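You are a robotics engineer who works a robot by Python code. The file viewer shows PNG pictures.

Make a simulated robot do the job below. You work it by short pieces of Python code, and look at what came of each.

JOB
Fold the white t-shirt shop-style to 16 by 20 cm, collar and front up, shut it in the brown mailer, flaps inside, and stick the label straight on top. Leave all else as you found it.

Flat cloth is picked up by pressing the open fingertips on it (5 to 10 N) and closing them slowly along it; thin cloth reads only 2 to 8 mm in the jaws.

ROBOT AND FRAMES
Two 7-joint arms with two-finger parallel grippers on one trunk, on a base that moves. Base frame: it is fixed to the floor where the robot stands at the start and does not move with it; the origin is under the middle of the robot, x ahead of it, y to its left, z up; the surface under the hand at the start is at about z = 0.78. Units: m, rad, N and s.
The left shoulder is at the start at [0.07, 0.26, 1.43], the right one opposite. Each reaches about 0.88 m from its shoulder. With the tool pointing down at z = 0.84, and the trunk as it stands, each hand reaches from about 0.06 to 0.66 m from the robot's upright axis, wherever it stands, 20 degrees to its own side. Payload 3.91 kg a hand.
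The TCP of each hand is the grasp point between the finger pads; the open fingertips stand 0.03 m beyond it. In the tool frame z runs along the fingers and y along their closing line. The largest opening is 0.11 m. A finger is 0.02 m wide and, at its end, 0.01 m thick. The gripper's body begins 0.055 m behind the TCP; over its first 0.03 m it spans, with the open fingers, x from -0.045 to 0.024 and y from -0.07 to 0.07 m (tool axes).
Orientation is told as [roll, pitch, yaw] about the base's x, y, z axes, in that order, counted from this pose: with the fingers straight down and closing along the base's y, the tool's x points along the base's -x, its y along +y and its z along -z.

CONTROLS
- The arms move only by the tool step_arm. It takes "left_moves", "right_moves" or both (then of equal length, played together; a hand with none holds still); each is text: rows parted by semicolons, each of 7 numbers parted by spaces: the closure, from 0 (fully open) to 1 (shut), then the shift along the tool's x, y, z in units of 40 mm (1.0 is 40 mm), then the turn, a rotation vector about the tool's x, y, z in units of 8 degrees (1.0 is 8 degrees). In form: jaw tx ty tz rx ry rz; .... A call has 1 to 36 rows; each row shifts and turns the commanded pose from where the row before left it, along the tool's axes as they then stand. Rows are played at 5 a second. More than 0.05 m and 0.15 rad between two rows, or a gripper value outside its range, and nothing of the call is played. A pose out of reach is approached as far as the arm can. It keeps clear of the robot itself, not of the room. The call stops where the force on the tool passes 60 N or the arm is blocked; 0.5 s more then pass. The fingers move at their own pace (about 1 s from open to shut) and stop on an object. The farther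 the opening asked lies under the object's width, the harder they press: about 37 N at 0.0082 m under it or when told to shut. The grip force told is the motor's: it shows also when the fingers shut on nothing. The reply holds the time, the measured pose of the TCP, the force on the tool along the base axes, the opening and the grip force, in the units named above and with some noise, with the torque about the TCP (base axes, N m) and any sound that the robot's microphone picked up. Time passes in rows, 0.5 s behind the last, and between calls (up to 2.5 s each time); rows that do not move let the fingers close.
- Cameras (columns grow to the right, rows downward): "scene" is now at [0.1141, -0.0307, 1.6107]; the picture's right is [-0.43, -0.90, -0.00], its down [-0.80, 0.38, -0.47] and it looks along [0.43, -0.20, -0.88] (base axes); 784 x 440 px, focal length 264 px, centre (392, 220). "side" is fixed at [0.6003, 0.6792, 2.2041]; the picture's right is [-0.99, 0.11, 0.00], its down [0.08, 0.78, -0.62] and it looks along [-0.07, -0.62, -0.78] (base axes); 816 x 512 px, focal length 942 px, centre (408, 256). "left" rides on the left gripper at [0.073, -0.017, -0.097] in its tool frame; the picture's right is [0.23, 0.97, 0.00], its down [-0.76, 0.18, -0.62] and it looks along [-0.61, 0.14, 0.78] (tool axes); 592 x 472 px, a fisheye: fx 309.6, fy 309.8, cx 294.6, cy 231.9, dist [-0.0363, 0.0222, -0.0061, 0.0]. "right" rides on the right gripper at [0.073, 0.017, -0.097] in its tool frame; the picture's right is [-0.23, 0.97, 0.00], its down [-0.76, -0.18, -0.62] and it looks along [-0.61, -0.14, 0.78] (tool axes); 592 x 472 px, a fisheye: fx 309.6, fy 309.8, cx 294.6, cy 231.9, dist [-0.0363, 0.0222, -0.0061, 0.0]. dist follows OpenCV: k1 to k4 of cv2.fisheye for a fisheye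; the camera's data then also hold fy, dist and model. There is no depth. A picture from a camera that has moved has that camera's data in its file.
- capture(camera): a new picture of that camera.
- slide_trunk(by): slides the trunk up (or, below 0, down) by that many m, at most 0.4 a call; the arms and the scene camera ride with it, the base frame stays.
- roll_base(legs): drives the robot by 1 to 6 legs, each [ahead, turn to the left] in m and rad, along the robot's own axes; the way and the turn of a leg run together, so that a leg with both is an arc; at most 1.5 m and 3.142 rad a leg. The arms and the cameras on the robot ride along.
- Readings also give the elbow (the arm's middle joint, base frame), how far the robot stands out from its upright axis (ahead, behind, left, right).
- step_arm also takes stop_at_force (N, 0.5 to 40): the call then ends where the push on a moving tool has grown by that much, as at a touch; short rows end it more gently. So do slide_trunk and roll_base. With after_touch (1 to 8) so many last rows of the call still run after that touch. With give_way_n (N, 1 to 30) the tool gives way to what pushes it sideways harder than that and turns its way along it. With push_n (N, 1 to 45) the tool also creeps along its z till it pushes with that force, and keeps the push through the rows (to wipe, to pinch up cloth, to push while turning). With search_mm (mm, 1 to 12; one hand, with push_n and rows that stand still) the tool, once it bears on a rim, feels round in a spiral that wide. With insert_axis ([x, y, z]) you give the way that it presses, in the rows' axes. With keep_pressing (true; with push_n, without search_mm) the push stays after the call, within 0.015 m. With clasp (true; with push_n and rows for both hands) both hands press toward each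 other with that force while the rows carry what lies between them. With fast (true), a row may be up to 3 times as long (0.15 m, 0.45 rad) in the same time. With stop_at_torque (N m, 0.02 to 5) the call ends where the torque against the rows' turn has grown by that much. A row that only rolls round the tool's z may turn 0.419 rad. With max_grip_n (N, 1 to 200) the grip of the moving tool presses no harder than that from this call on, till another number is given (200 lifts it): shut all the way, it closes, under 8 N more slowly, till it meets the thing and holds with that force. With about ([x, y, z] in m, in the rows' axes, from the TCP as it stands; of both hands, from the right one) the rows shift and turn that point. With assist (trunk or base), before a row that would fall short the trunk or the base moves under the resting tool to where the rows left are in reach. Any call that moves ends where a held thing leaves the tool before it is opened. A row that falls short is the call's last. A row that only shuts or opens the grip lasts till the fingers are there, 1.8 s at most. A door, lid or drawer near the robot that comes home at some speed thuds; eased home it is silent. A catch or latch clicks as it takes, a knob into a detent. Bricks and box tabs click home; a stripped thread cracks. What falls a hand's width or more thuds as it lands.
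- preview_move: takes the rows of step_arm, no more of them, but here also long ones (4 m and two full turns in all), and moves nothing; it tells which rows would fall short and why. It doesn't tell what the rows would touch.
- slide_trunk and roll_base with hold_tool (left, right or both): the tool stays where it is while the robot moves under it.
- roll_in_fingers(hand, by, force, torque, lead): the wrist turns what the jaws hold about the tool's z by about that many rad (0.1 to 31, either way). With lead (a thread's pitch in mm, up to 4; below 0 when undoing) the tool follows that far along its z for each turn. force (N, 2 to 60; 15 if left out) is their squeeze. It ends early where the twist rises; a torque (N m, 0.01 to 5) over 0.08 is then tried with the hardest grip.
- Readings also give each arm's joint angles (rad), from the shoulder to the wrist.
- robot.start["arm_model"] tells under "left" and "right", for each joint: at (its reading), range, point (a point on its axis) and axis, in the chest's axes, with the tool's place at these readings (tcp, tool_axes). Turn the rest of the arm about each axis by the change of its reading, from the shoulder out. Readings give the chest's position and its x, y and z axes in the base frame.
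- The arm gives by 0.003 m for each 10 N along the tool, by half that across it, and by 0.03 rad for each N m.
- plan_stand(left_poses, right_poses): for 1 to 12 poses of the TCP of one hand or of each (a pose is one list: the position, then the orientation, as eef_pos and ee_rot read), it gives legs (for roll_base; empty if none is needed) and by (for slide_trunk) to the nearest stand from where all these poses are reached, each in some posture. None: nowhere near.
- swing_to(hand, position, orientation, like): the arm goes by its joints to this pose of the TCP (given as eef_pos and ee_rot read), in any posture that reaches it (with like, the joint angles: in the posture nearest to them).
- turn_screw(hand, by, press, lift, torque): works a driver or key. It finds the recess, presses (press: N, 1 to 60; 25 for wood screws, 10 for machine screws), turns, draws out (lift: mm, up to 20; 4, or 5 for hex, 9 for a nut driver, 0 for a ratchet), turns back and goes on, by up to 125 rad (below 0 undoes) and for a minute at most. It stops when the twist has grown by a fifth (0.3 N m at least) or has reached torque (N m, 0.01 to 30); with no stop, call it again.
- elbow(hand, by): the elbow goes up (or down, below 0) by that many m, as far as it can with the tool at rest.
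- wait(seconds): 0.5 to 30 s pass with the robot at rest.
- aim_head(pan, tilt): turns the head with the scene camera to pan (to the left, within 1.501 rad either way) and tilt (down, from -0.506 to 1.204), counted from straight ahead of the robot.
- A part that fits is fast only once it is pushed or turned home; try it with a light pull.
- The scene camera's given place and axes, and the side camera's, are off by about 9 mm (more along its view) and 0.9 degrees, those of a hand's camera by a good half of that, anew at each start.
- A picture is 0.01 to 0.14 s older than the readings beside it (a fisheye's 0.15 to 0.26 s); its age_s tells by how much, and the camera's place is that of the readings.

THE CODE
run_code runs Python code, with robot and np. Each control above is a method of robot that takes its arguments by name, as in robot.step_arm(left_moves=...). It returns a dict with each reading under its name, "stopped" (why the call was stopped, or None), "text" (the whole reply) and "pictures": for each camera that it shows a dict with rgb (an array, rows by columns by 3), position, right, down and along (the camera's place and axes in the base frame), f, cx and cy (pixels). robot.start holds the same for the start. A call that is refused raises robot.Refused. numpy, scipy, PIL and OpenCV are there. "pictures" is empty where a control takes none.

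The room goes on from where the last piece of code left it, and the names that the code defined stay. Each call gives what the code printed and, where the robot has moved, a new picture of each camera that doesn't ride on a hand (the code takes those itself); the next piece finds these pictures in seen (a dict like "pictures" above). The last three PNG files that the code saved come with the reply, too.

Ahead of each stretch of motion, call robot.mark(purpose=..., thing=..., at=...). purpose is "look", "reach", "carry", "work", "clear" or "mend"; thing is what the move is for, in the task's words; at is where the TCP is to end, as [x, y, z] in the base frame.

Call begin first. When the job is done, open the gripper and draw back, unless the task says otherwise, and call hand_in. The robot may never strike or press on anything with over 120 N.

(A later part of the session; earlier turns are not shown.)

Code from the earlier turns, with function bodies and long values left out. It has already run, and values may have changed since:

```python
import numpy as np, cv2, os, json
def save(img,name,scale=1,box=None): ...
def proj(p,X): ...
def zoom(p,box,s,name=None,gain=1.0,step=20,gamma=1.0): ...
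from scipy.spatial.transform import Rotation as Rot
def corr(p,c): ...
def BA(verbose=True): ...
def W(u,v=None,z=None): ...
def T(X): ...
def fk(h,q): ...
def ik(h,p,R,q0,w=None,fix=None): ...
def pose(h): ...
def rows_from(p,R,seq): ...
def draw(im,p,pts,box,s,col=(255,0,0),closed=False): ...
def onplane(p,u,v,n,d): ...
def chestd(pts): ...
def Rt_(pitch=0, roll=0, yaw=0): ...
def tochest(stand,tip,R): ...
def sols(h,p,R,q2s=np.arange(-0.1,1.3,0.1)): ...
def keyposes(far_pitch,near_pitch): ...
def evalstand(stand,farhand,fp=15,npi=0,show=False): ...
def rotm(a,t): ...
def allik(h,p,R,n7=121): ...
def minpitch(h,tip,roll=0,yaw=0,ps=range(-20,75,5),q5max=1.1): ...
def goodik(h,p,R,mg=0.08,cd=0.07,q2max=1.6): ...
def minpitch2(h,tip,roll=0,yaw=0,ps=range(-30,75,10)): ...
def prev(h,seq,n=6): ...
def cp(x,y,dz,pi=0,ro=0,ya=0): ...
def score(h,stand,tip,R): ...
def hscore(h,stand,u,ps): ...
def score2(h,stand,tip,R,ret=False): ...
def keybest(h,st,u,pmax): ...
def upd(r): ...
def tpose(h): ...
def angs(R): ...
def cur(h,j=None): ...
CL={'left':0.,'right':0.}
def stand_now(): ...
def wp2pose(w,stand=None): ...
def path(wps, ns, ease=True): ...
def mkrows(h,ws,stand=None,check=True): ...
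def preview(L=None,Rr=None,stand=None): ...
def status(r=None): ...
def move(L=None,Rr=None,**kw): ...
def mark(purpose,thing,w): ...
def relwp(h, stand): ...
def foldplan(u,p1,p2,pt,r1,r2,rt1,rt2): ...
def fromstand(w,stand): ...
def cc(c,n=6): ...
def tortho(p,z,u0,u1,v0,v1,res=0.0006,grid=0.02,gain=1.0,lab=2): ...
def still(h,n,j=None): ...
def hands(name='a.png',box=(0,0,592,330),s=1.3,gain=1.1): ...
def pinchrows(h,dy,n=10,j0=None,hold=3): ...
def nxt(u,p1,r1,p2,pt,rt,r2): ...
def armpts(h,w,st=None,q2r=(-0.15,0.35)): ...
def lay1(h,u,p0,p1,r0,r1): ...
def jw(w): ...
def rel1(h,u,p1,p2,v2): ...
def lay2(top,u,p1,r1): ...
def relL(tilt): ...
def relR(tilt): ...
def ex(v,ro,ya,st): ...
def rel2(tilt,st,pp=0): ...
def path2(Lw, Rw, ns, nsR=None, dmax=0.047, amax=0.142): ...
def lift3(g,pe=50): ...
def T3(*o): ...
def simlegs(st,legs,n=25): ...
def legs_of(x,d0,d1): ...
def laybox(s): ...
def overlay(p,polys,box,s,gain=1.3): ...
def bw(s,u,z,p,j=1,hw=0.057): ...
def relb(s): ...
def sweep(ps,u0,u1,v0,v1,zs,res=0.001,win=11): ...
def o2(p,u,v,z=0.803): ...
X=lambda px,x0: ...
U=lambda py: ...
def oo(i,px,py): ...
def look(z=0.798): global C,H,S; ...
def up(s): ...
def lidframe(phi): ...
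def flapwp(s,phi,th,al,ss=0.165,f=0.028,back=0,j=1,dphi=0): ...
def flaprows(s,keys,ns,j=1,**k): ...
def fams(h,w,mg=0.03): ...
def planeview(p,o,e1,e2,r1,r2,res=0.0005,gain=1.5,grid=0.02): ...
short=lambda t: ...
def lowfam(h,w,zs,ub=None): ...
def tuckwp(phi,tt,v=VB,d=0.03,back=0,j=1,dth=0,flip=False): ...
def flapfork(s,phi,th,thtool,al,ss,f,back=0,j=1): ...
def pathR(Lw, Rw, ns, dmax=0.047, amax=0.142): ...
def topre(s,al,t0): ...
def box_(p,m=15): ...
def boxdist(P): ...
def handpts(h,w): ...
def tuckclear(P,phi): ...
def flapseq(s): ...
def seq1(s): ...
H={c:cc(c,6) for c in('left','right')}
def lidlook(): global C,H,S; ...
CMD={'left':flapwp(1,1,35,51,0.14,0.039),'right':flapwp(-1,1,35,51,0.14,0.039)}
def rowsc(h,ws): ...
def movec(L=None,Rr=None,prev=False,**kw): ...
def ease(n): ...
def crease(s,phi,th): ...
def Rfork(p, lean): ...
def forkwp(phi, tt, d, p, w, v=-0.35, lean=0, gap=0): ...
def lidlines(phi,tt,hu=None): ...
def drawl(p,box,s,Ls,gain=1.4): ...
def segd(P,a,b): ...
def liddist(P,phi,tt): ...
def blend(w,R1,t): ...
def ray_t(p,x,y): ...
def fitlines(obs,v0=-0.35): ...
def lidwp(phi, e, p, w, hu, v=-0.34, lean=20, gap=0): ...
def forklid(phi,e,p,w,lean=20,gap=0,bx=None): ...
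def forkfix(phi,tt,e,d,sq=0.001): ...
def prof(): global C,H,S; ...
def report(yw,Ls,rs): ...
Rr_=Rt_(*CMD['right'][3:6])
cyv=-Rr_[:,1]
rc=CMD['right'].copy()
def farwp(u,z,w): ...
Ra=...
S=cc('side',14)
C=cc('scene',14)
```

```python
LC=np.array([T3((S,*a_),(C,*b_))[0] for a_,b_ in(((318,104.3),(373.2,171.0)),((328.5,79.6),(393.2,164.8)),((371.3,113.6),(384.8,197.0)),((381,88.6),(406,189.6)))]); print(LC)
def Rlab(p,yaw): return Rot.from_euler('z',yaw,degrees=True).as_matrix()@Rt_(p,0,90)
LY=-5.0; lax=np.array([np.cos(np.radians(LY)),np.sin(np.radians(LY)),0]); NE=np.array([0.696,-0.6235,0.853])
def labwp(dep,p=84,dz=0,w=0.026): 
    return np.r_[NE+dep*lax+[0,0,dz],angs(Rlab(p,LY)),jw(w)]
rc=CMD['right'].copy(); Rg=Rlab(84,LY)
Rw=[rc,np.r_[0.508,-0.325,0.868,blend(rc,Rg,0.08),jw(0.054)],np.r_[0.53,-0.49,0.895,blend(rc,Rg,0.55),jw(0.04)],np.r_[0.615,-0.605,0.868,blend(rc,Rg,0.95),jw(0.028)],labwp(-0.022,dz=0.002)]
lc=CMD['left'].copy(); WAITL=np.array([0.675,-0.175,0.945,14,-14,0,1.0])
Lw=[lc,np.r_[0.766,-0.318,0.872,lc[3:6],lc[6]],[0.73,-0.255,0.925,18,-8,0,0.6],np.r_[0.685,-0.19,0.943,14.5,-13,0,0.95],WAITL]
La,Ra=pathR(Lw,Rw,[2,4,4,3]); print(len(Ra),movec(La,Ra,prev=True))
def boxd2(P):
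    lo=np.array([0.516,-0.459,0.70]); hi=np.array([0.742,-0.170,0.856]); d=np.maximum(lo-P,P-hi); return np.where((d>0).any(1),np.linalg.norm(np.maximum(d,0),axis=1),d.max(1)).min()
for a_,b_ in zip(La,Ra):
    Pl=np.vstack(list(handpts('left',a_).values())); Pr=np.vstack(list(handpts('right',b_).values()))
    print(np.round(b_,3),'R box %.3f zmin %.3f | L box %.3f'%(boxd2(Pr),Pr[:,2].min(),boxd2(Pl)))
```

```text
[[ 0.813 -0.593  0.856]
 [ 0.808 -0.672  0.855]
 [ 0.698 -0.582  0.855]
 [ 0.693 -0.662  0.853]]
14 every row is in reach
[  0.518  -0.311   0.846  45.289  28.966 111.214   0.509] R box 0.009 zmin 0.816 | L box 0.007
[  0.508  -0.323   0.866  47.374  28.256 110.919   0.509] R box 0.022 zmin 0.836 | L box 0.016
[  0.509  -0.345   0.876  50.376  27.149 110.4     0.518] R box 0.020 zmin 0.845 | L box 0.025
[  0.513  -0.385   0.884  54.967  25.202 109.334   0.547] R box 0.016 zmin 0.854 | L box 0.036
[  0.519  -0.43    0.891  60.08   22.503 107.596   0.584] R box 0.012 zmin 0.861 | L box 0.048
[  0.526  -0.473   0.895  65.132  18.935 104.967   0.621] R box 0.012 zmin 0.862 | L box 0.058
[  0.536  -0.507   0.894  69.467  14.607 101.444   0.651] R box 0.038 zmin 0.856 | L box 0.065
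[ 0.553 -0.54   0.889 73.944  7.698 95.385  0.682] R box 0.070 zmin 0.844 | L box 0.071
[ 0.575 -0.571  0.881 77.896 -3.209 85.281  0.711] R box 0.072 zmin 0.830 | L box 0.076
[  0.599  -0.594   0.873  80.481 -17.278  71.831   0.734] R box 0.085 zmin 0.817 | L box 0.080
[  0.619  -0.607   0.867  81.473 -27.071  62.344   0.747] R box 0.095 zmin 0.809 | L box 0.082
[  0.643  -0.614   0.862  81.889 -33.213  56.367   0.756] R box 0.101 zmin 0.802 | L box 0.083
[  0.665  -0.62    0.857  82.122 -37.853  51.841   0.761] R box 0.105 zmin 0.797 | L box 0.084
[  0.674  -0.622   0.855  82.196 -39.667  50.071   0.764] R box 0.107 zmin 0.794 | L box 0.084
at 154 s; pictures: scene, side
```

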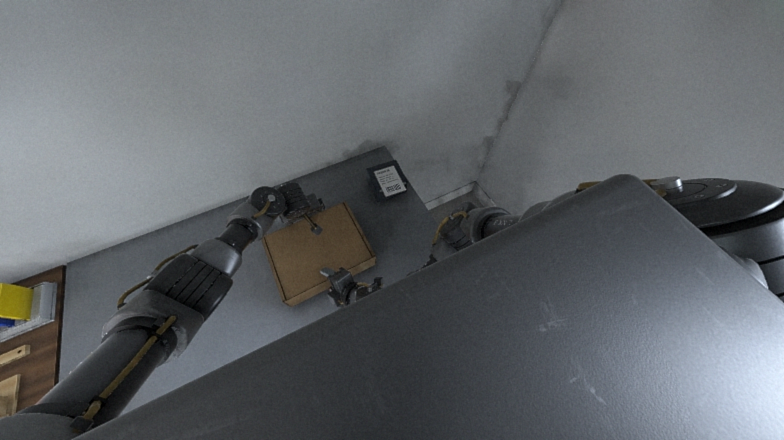

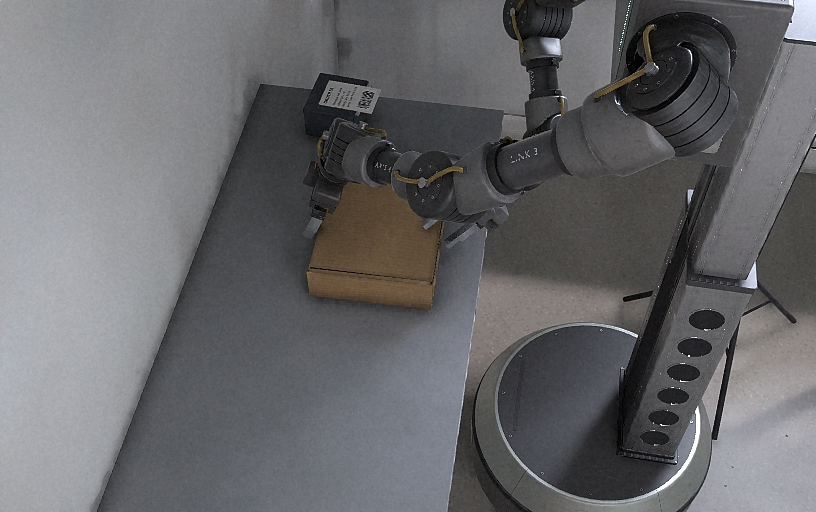

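```python
Rw[2][2]=0.90; Rw[2][0]=0.525
La,Ra=pathR(Lw,Rw,[2,4,4,3])
mark('reach','label',Ra[-1]); r=movec(La,Ra)
S=cc('side',10); C=cc('scene',10); H={c_:cc(c_,5) for c_ in('left','right')}
save(zoom(H['right'],(100,20,500,300),3.2,gain=1.3,step=20),'a.png'); save(zoom(S,(285,60,500,320),4.5,gain=1.5,step=10),'b.png')
save(np.hstack([tortho(p_,0.855,0.48,0.78,-0.49,-0.14,res=0.0005,gain=1.6) for p_ in(C,S)]),'c.png')
```

```text
left [ 0.6746 -0.1751  0.9448] [ 14.3 -14.    0.3] w 0.0 g 27.2 F [-0.1 -0.  -0.2] q [ 0.66  0.44 -0.75  1.59 -1.41 -0.8   2.21] el [0.45 0.07 1.17]
right [ 0.6742 -0.6222  0.8551] [ 82.1 -40.2  49.5] w 0.0277 g 0.2 F [-1.3  0.4 -0.1] q [ 0.2   0.36 -1.25  0.96  1.1  -0.06 -0.64] el [ 0.28 -0.69  1.08]
{"left joints allow a turn about the tool's z of": [5.585, -0.698], "right joints allow a turn about the tool's z of": [4.887, -2.967]}
t 157.7
at 158 s; pictures: scene, side, a.png, b.png, c.png
```

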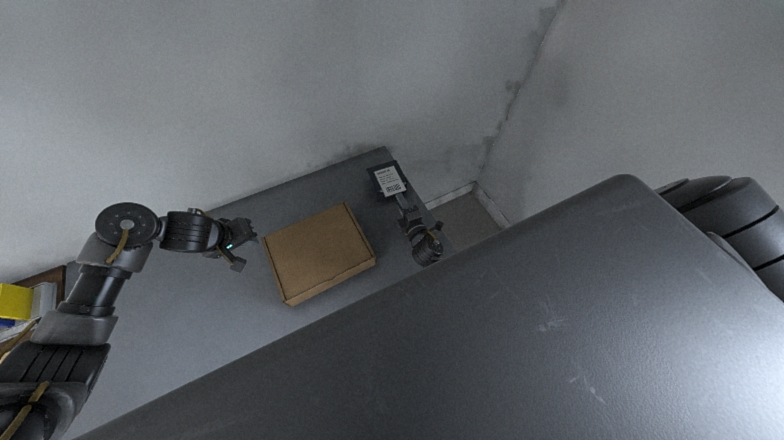

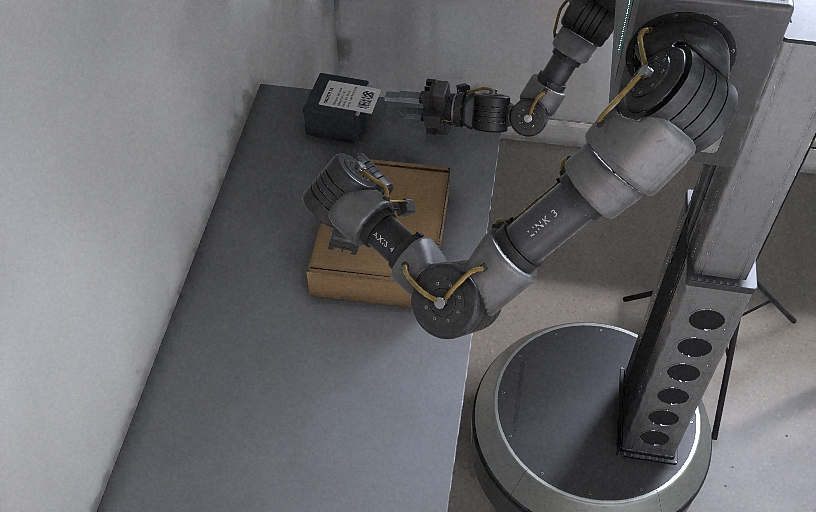

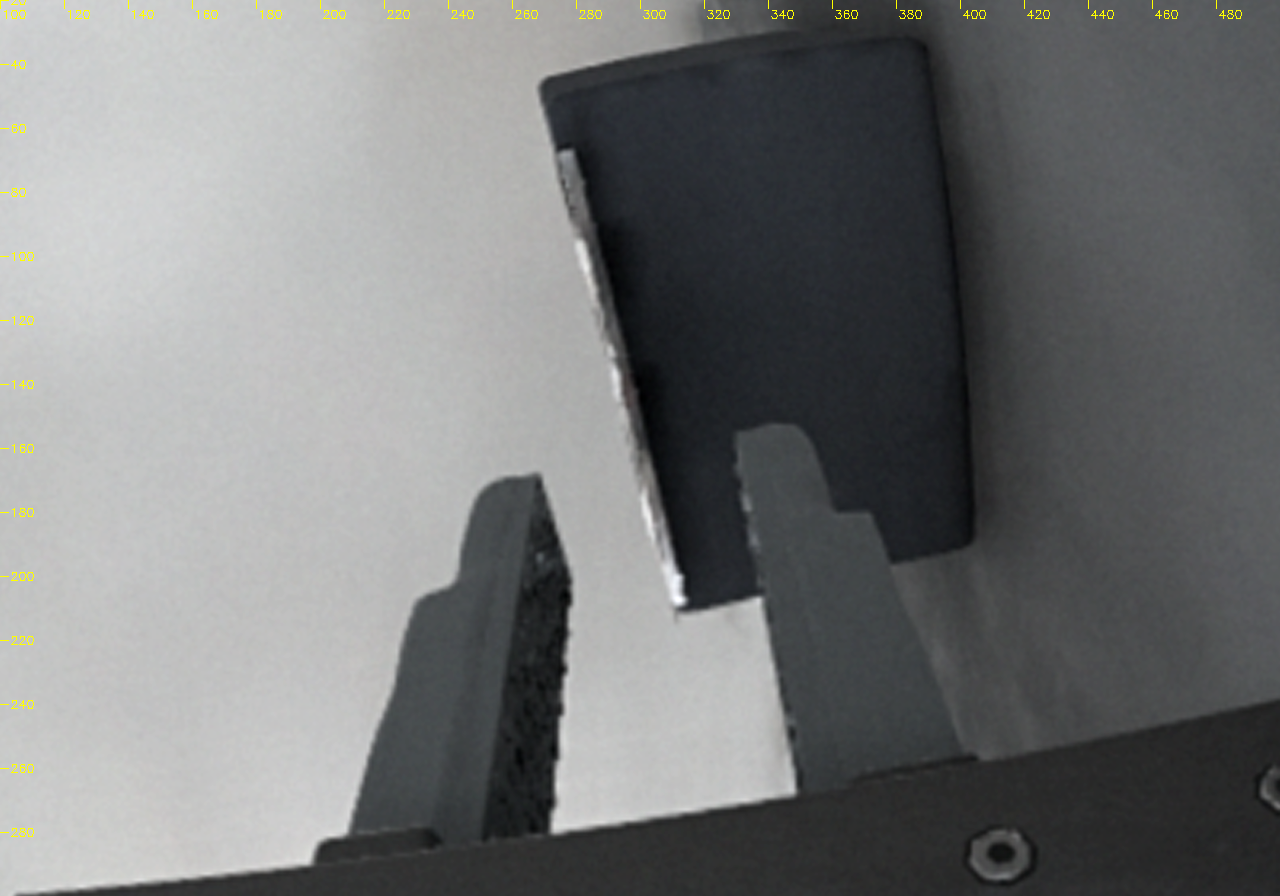

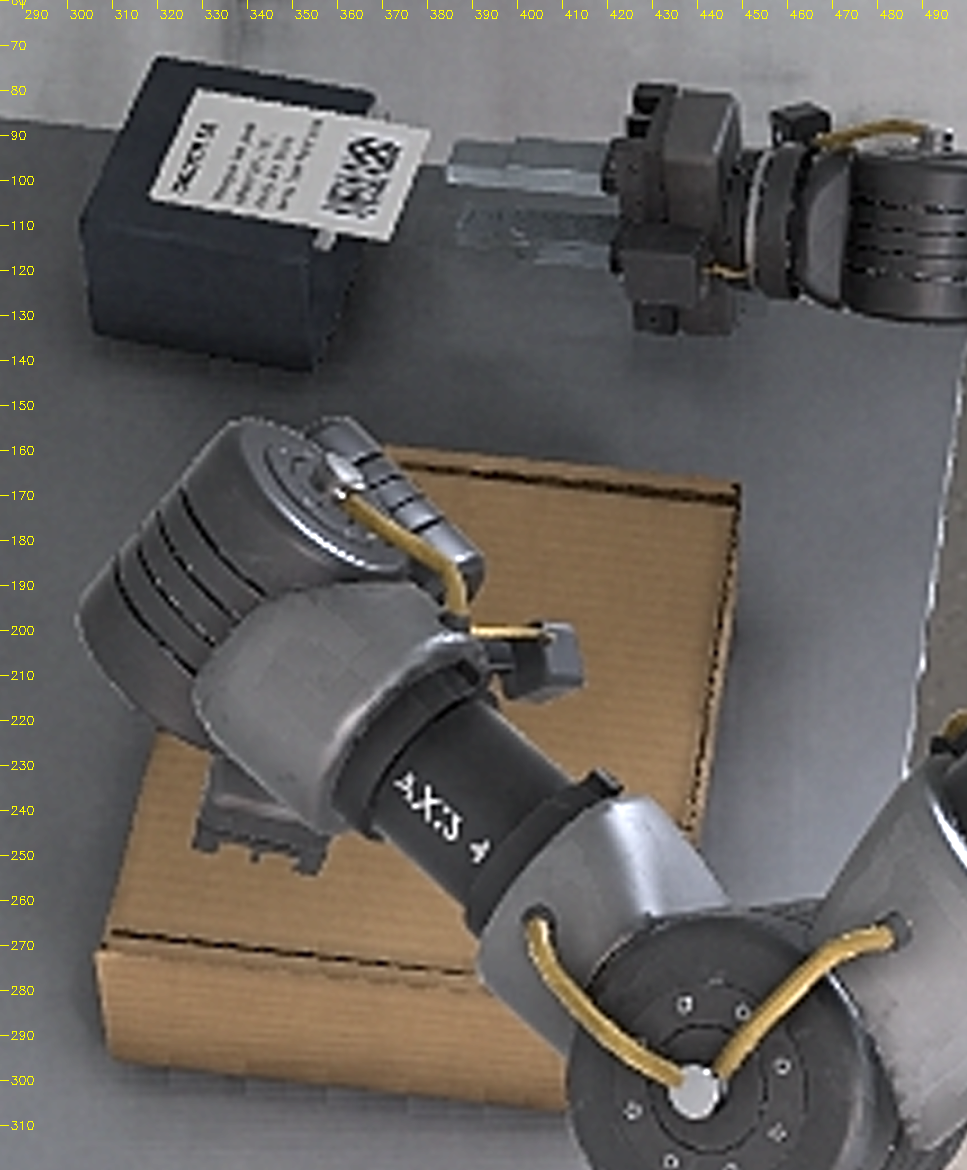

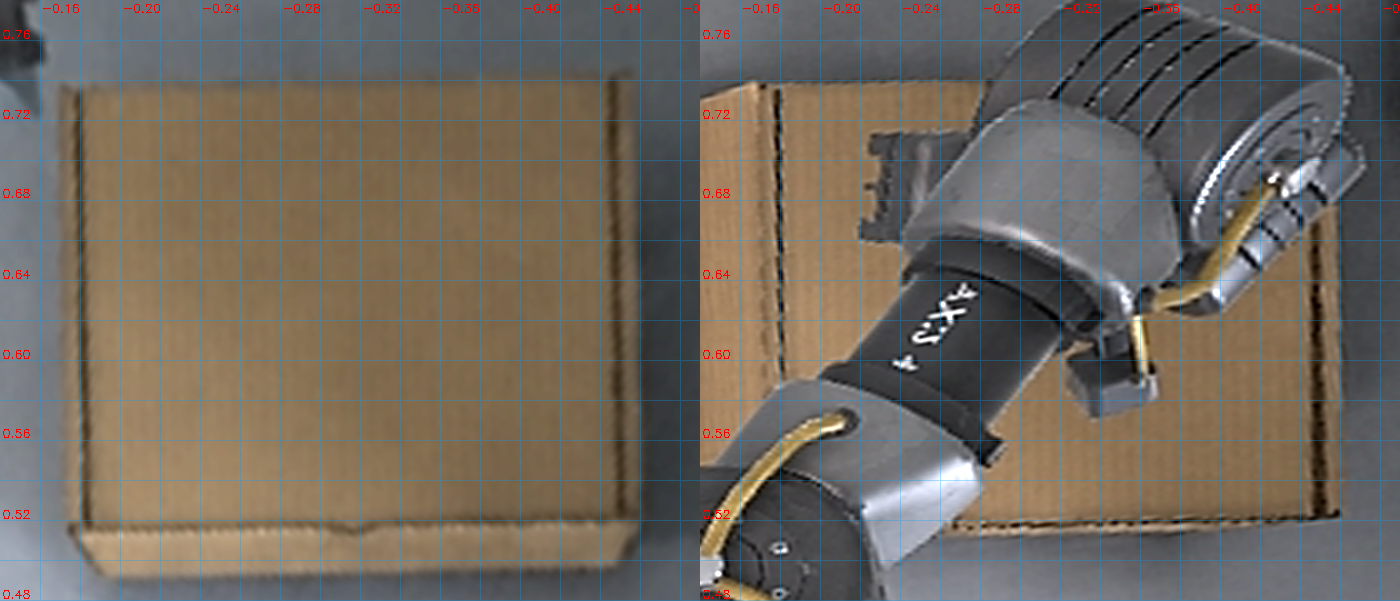

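```python
hr=H['right']; print('cam',T(hr['position']))
save(zoom(hr,(255,50,345,225),7,gain=1.2,step=10),'a.png')
print(T3((hr,281.5,95.5),(S,381,88.6),(C,406,189.6)),T3((hr,310.5,211),(S,371.3,113.6),(C,384.8,197)))
for zz in(0.851,0.853,0.855): print(zz,[np.round(proj(hr,W(q[0],q[1],zz)),1) for q in LC])
wc_=cur('right'); Rc=Rt_(*wc_[3:6]); print([np.round(proj(hr,W(*(wc_[:3]+y_*Rc[:,1]+0.01*Rc[:,0]))),1) for y_ in(-0.0138,0.0138)])
```

```text
cam [ 0.53905042 -0.68154231  0.85713859]
(array([ 0.692, -0.661,  0.855]), array([0.0007, 0.001 , 0.0013])) (array([ 0.7  , -0.586,  0.854]), array([0.0045, 0.0004, 0.0042]))
0.851 [array([299.4, 148.8]), array([278.5,  66.8]), array([321.4, 222.1]), array([290.7,  92.2])]
0.853 [array([297.3, 149.3]), array([276.2,  67.4]), array([318.2, 222.8]), array([286.7,  93.2])]
0.855 [array([295.2, 149.9]), array([273.9,  67.9]), array([315. , 223.6]), array([282.8,  94.1])]
[array([271.4, 167.4]), array([329.9, 155.7])]
at 158 s; pictures: a.png
```

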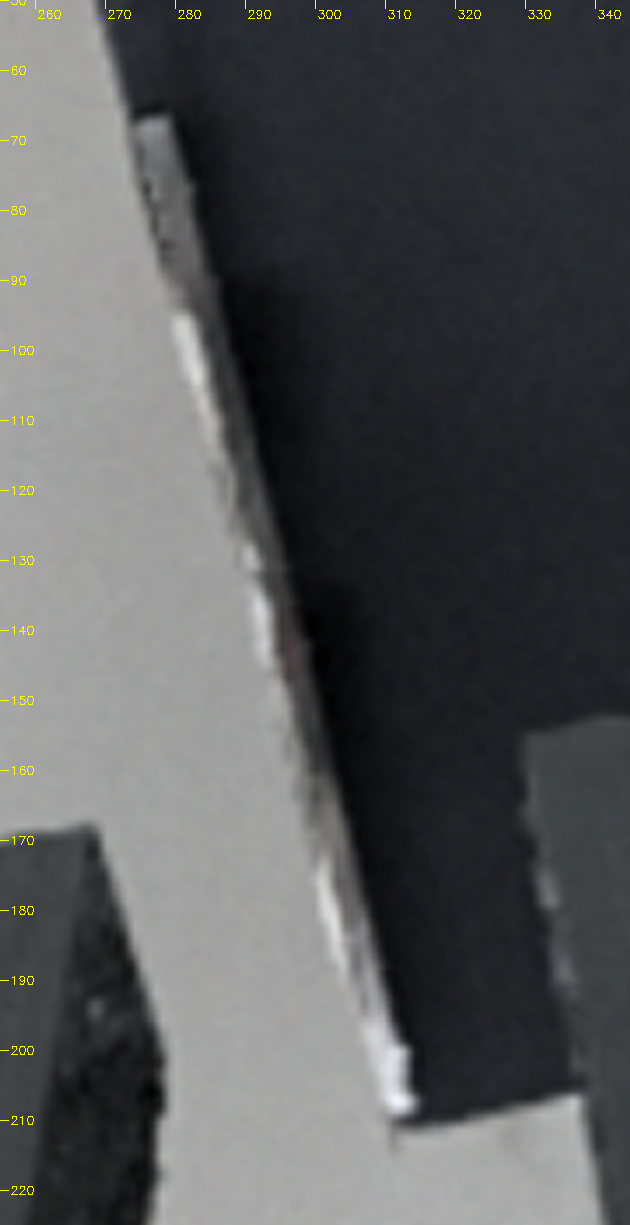

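```python
NE=np.array([0.696,-0.6235,0.855])
Ra=np.array([labwp(-0.011),labwp(0.003,w=0.022),labwp(0.014,w=0.018),labwp(0.019,w=0.014),labwp(0.019,w=0.0),labwp(0.019,w=0.0),labwp(0.019,w=0.0)])
print(movec(None,Ra,prev=True))
mark('reach','label',Ra[-1]); r=movec(None,Ra,max_grip_n=18)
S=cc('side',8); H['right']=cc('right',4)
save(zoom(H['right'],(150,20,450,300),3.2,gain=1.3,step=20),'a.png'); save(zoom(S,(295,60,440,150),8,gain=1.5,step=10),'b.png')
```

```text
every row is in reach
left [ 0.6745 -0.1748  0.9445] [ 14.3 -14.    0.3] w 0.0 g 27.3 F [-0.1  0.1 -0.1] q [ 0.66  0.44 -0.75  1.59 -1.41 -0.8   2.21] el [0.45 0.07 1.17]
right [ 0.7151 -0.6265  0.8571] [ 82.6 -43.4  46.4] w 0.0 g 36.9 F [-2.3  0.2  5.8] q [ 0.27  0.31 -1.21  0.82  1.03 -0.01 -0.58] el [ 0.31 -0.68  1.08]
{'left_mean force': [-0.14, 0.11, -0.22], 'right_mean force': [-1.56, 0.53, 4.17], "right joints allow a turn about the tool's z of": [5.061, -3.142]}
t 159.6
at 160 s; pictures: scene, side, a.png, b.png
```

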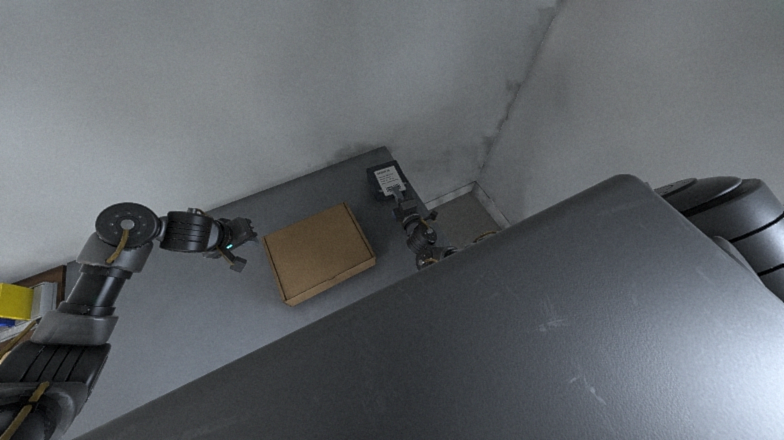

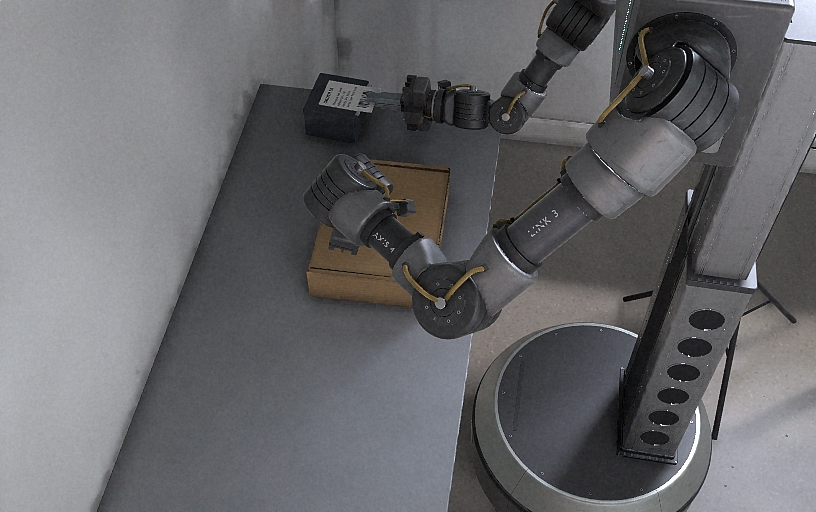

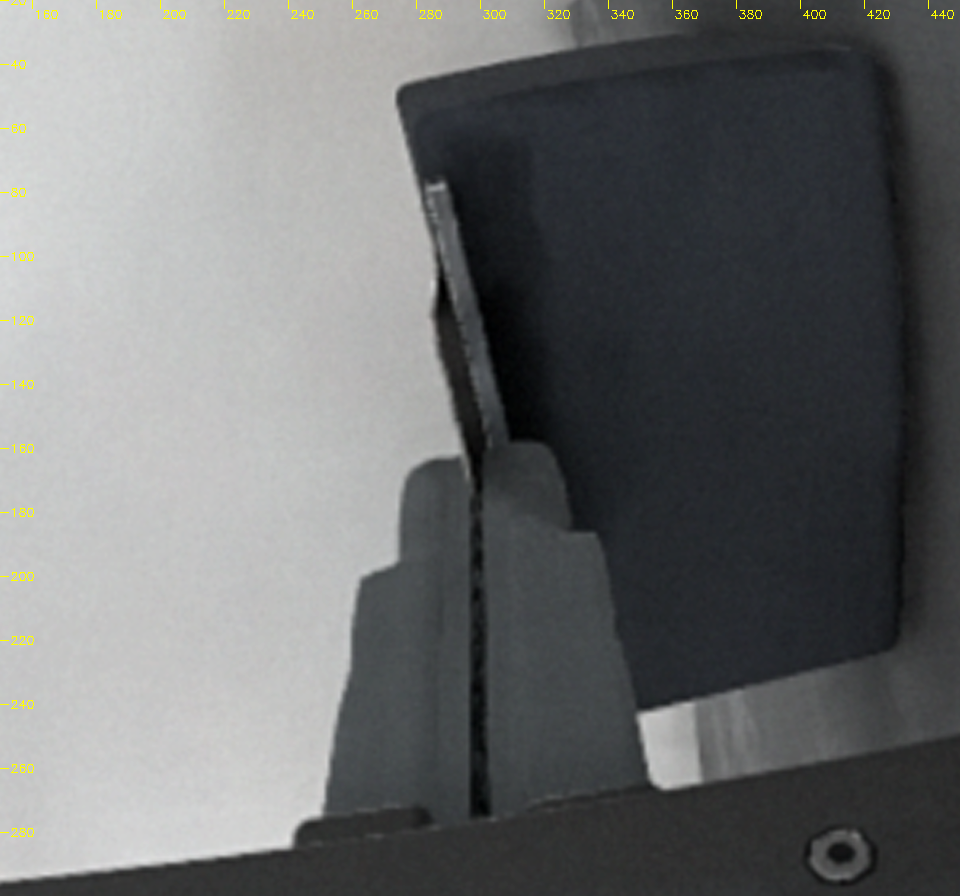

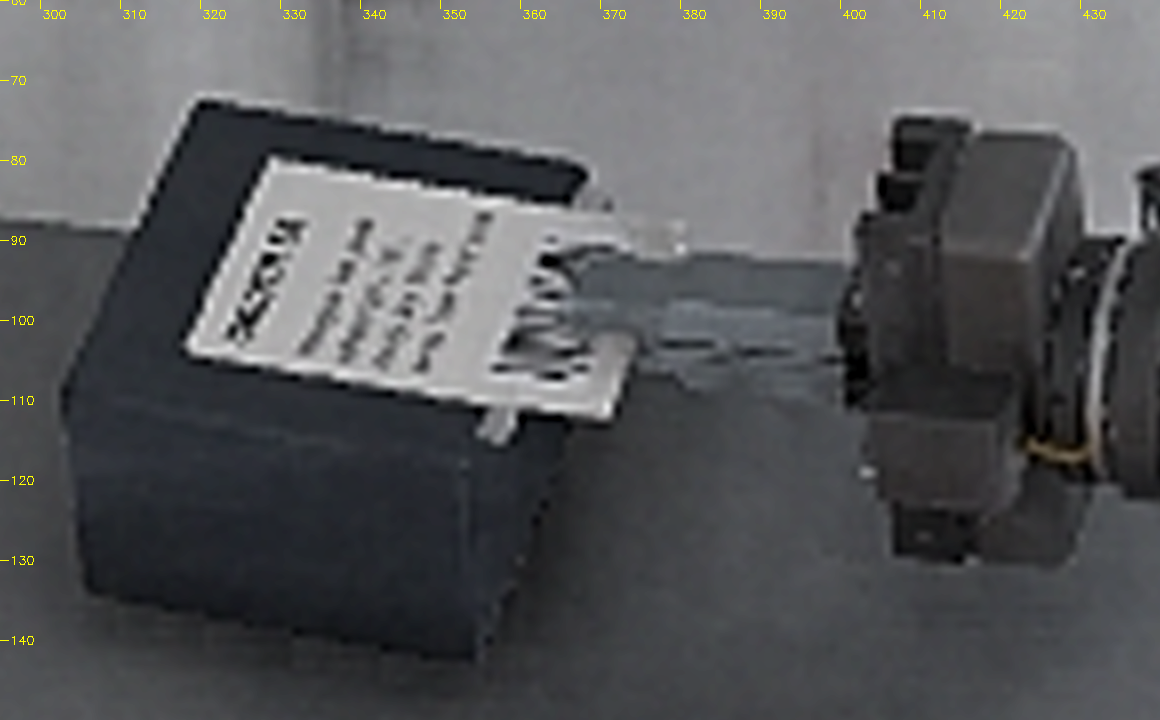

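```python
Ra=np.array([labwp(0.019,dz=0.004,w=0),labwp(0.017,dz=0.010,w=0),labwp(0.014,dz=0.018,w=0),labwp(0.010,dz=0.027,w=0)])
mark('carry','label',Ra[-1]); r=movec(None,Ra,stop_at_force=14)
S=cc('side',8); H['right']=cc('right',4); C=cc('scene',8)
save(zoom(H['right'],(150,20,450,300),3.2,gain=1.3,step=20),'a.png'); save(zoom(S,(295,50,440,150),8,gain=1.5,step=10),'b.png')
```

```text
left [ 0.6748 -0.1751  0.9445] [ 14.3 -14.    0.3] w 0.0 g 26.7 F [-0.1 -0.1 -0.1] q [ 0.66  0.44 -0.75  1.59 -1.41 -0.8   2.21] el [0.45 0.07 1.17]
right [ 0.7048 -0.6256  0.8816] [ 82.1 -40.3  49.6] w 0.0 g 36.9 F [-0.8  0.4 -0.1] q [ 0.24  0.41 -1.24  1.06  1.05 -0.12 -0.69] el [ 0.3  -0.71  1.08]
{"right joints allow a turn about the tool's z of": [4.887, -2.793]}
t 161.2
at 161 s; pictures: scene, side, a.png, b.png
```

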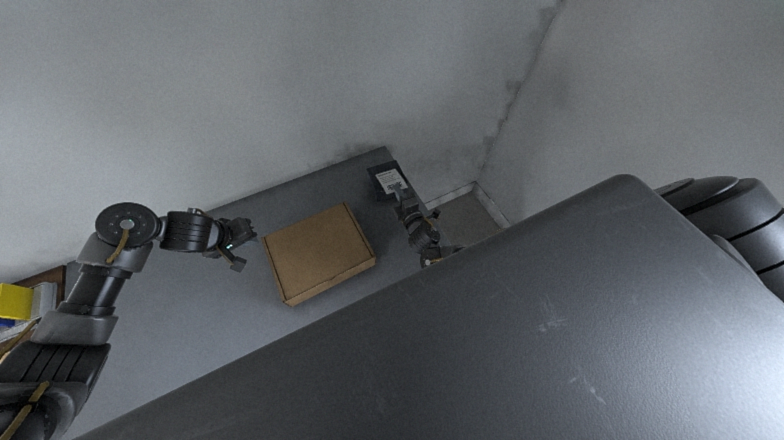

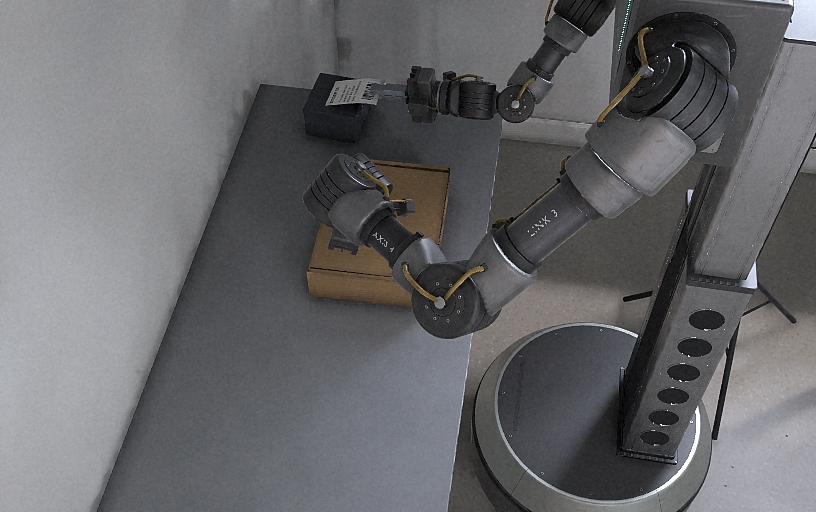

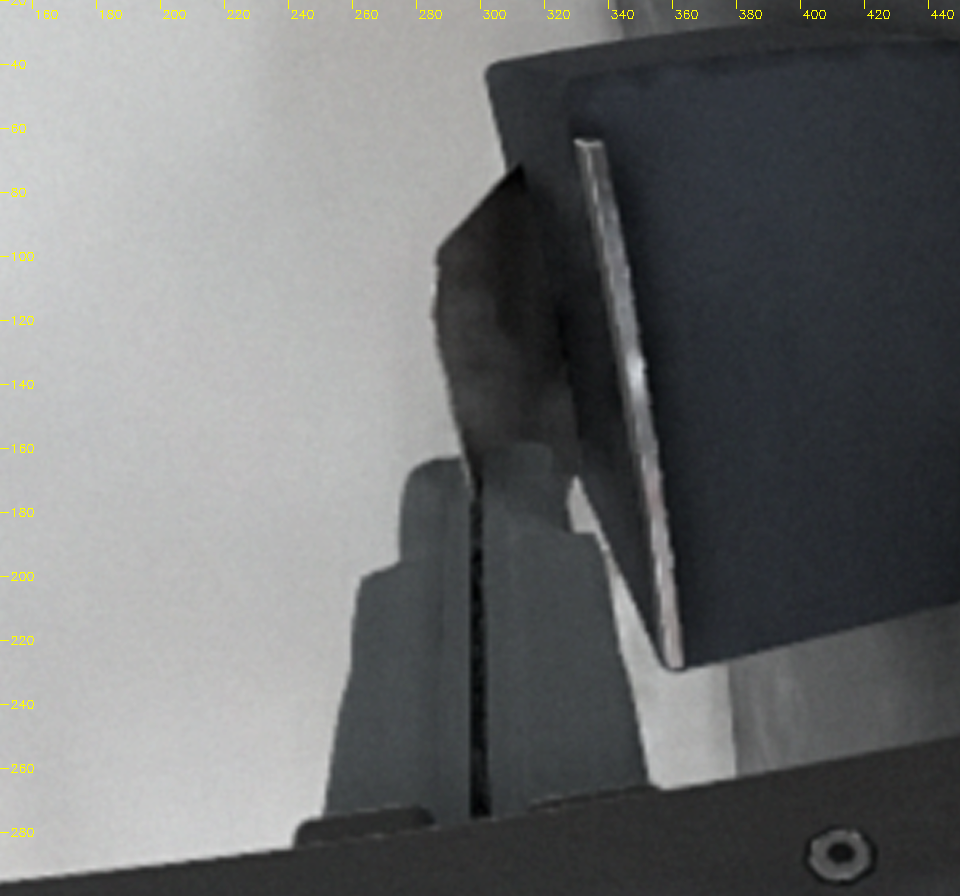

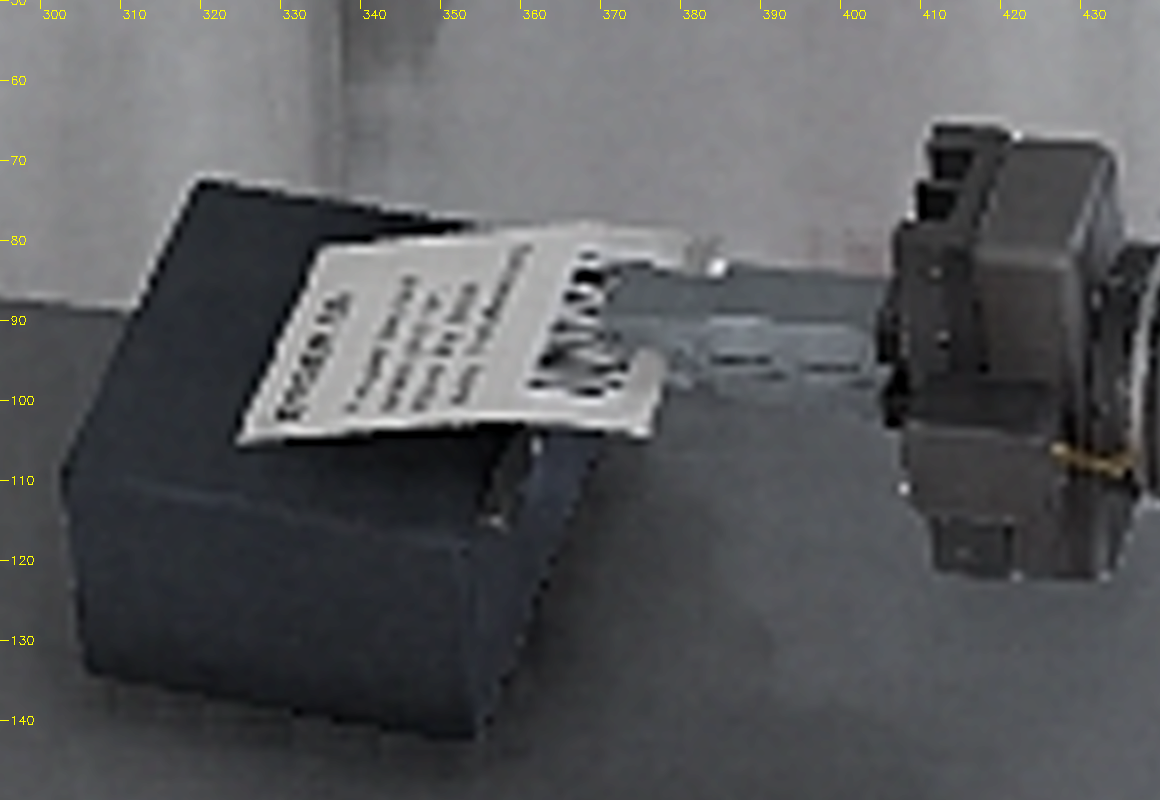

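```python
BY=0.9
def putwp(u,z,v=-0.3152,p=84,j=1,yaw=None): return np.r_[u,v,z,angs(Rlab(p,BY if yaw is None else yaw)),j]
Rw=[CMD['right'],putwp(0.675,0.918,-0.60,yaw=-4.3),putwp(0.60,0.932,-0.46,yaw=-1.5),putwp(0.591,0.915,-0.33),putwp(0.591,0.897)]
_,Ra=pathR(None,Rw,[3,4,4,2]); print(len(Ra),[round(boxd2(np.vstack(list(handpts('right',w_).values()))),3) for w_ in Ra])
print(movec(None,np.r_[Ra,[putwp(0.591,0.885),putwp(0.590,0.872),putwp(0.56,0.876),putwp(0.525,0.876),putwp(0.505,0.865),putwp(0.505,0.845,p=80),putwp(0.513,0.842,p=80)]],prev=True))
for pl in(12,6):
    Lw=[CMD['left'],[0.677,-0.29,0.90,pl,-3,0,1],[0.679,-0.3135,0.858,pl,0,0,1],[0.57,-0.3155,0.856,pl,0,0,1]]
    La,_=pathR(Lw,None,[4,3,5]); print(pl,movec(La,None,prev=True))
```

```text
14 [np.float64(0.107), np.float64(0.1), np.float64(0.09), np.float64(0.074), np.float64(0.045), np.float64(0.016), np.float64(0.015), np.float64(0.017), np.float64(0.018), np.float64(0.017), np.float64(0.016), np.float64(0.016), np.float64(0.015), np.float64(0.014)]
right: row 14, 15, 16 (row 14: the arm would meet the robot's body; short by 0.008 m and 0.0 rad; the last pose is in reach with the trunk moved by -0.05 m; )
12 every row is in reach
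6 every row is in reach
at 161 s; pictures: scene, side
```

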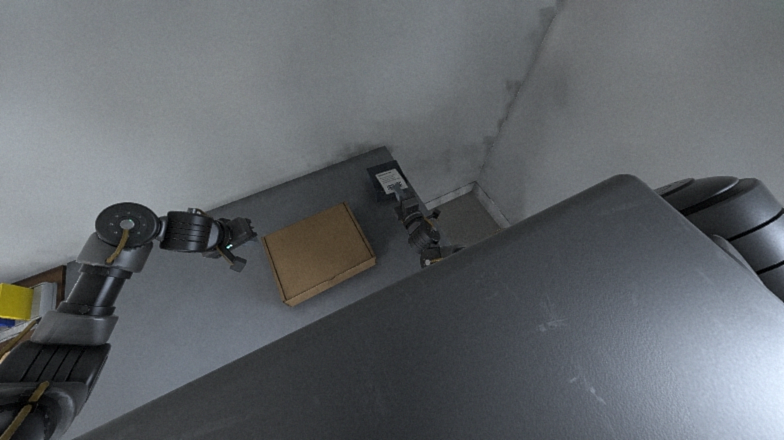

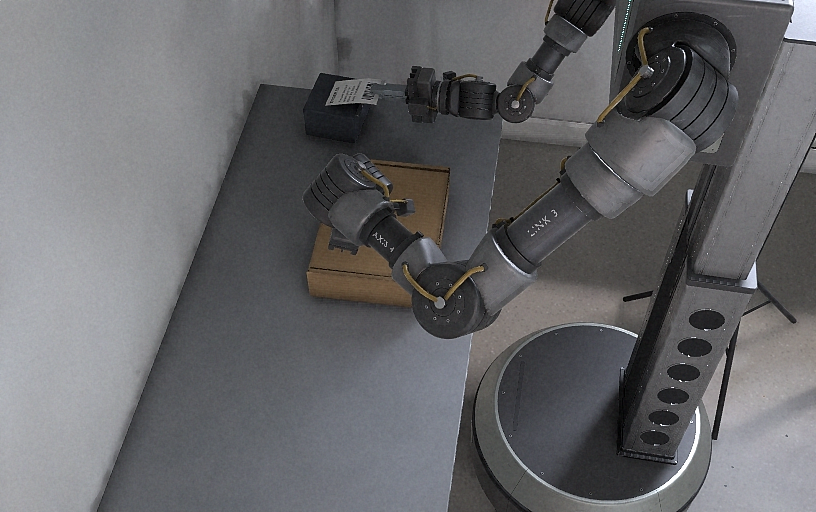

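```python
for pp,vv in((78,-0.3152),(74,-0.3152),(70,-0.3152),(78,-0.325),(74,-0.322)):
    Rw=[CMD['right'],putwp(0.675,0.922,-0.60,yaw=-4.3,p=83),putwp(0.60,0.936,-0.46,yaw=-1.5,p=(pp+83)/2),putwp(0.592,0.925,vv-0.015,p=pp),putwp(0.592,0.908,vv,p=pp)]
    _,Ra=pathR(None,Rw,[3,4,4,2])
    ex=[putwp(0.592,0.885,vv,p=pp),putwp(0.590,0.870,vv,p=pp),putwp(0.56,0.876,vv,p=pp),putwp(0.525,0.876,vv-0.01,p=pp),putwp(0.505,0.865,vv-0.02,p=pp),putwp(0.505,0.845,vv-0.03,p=pp),putwp(0.513,0.842,vv-0.03,p=pp)]
    print(pp,vv,len(Ra),movec(None,np.r_[Ra,ex],prev=True))
```

```text
78 -0.3152 14 right: row 16 (row 16: the arm would meet the robot's body; short by 0.015 m and 0.0 rad; AP; )
74 -0.3152 14 every row is in reach
70 -0.3152 14 every row is in reach
78 -0.325 14 every row is in reach
74 -0.322 14 every row is in reach
at 161 s; pictures: scene, side
```

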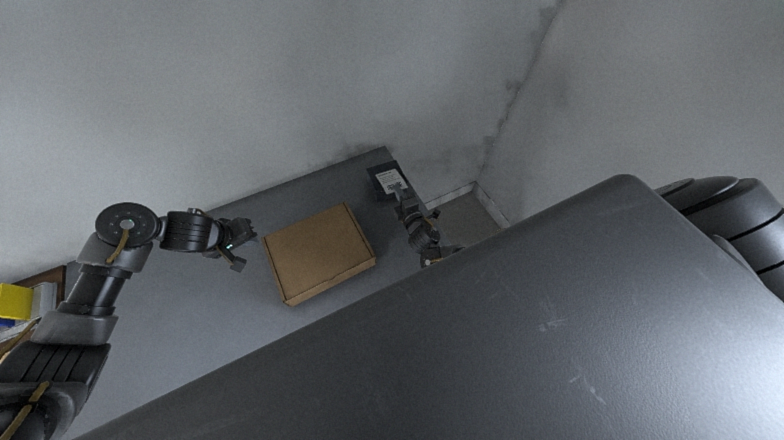

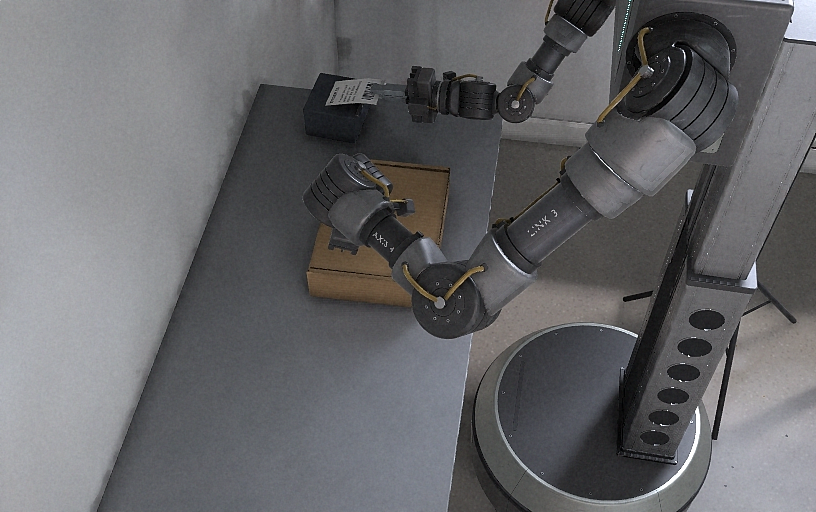

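```python
PV=-0.319; PP=74
Rw=[CMD['right'],putwp(0.678,0.925,-0.60,yaw=-4.3,p=83),putwp(0.612,0.945,-0.46,yaw=-1.5,p=78.5),putwp(0.593,0.928,PV,p=PP)]
_,Ra=pathR(None,Rw,[3,4,6]); print(movec(None,Ra,prev=True))
mark('carry','label',Ra[-1]); r=movec(None,Ra)
def lablook(z=0.86):
    global S,C,H
    S=cc('side',8); C=cc('scene',12); H={c_:cc(c_,5) for c_ in('left','right')}
    save(np.hstack([zoom(H['right'],(150,20,450,300),2.6,gain=1.3,step=20),zoom(H['left'],(0,0,340,280),2.6,gain=1.3,step=20)]),'a.png')
    save(zoom(C,(255,190,385,315),8,gain=1.5,step=10),'b.png')
    save(np.hstack([tortho(p_,z,0.50,0.76,-0.47,-0.16,res=0.0005,gain=1.4) for p_ in(C,H['left'],S)]),'c.png')
lablook(0.90)
```

```text
every row is in reach
left [ 0.6749 -0.175   0.9444] [ 14.3 -14.    0.3] w 0.0 g 26.6 F [-0.2 -0.1 -0.1] q [ 0.66  0.44 -0.75  1.59 -1.42 -0.8   2.21] el [0.45 0.07 1.17]
right [ 0.5943 -0.3187  0.9267] [74.2  1.2 91.5] w 0.0 g 36.5 F [-0.8  0.5 -0.3] q [ 0.05 -0.05 -1.28  1.35  1.21 -0.26 -1.41] el [ 0.24 -0.54  1.06]
{"right joints allow a turn about the tool's z of": [1.571, -1.745]}
t 164.3
at 164 s; pictures: scene, side, a.png, b.png, c.png
```

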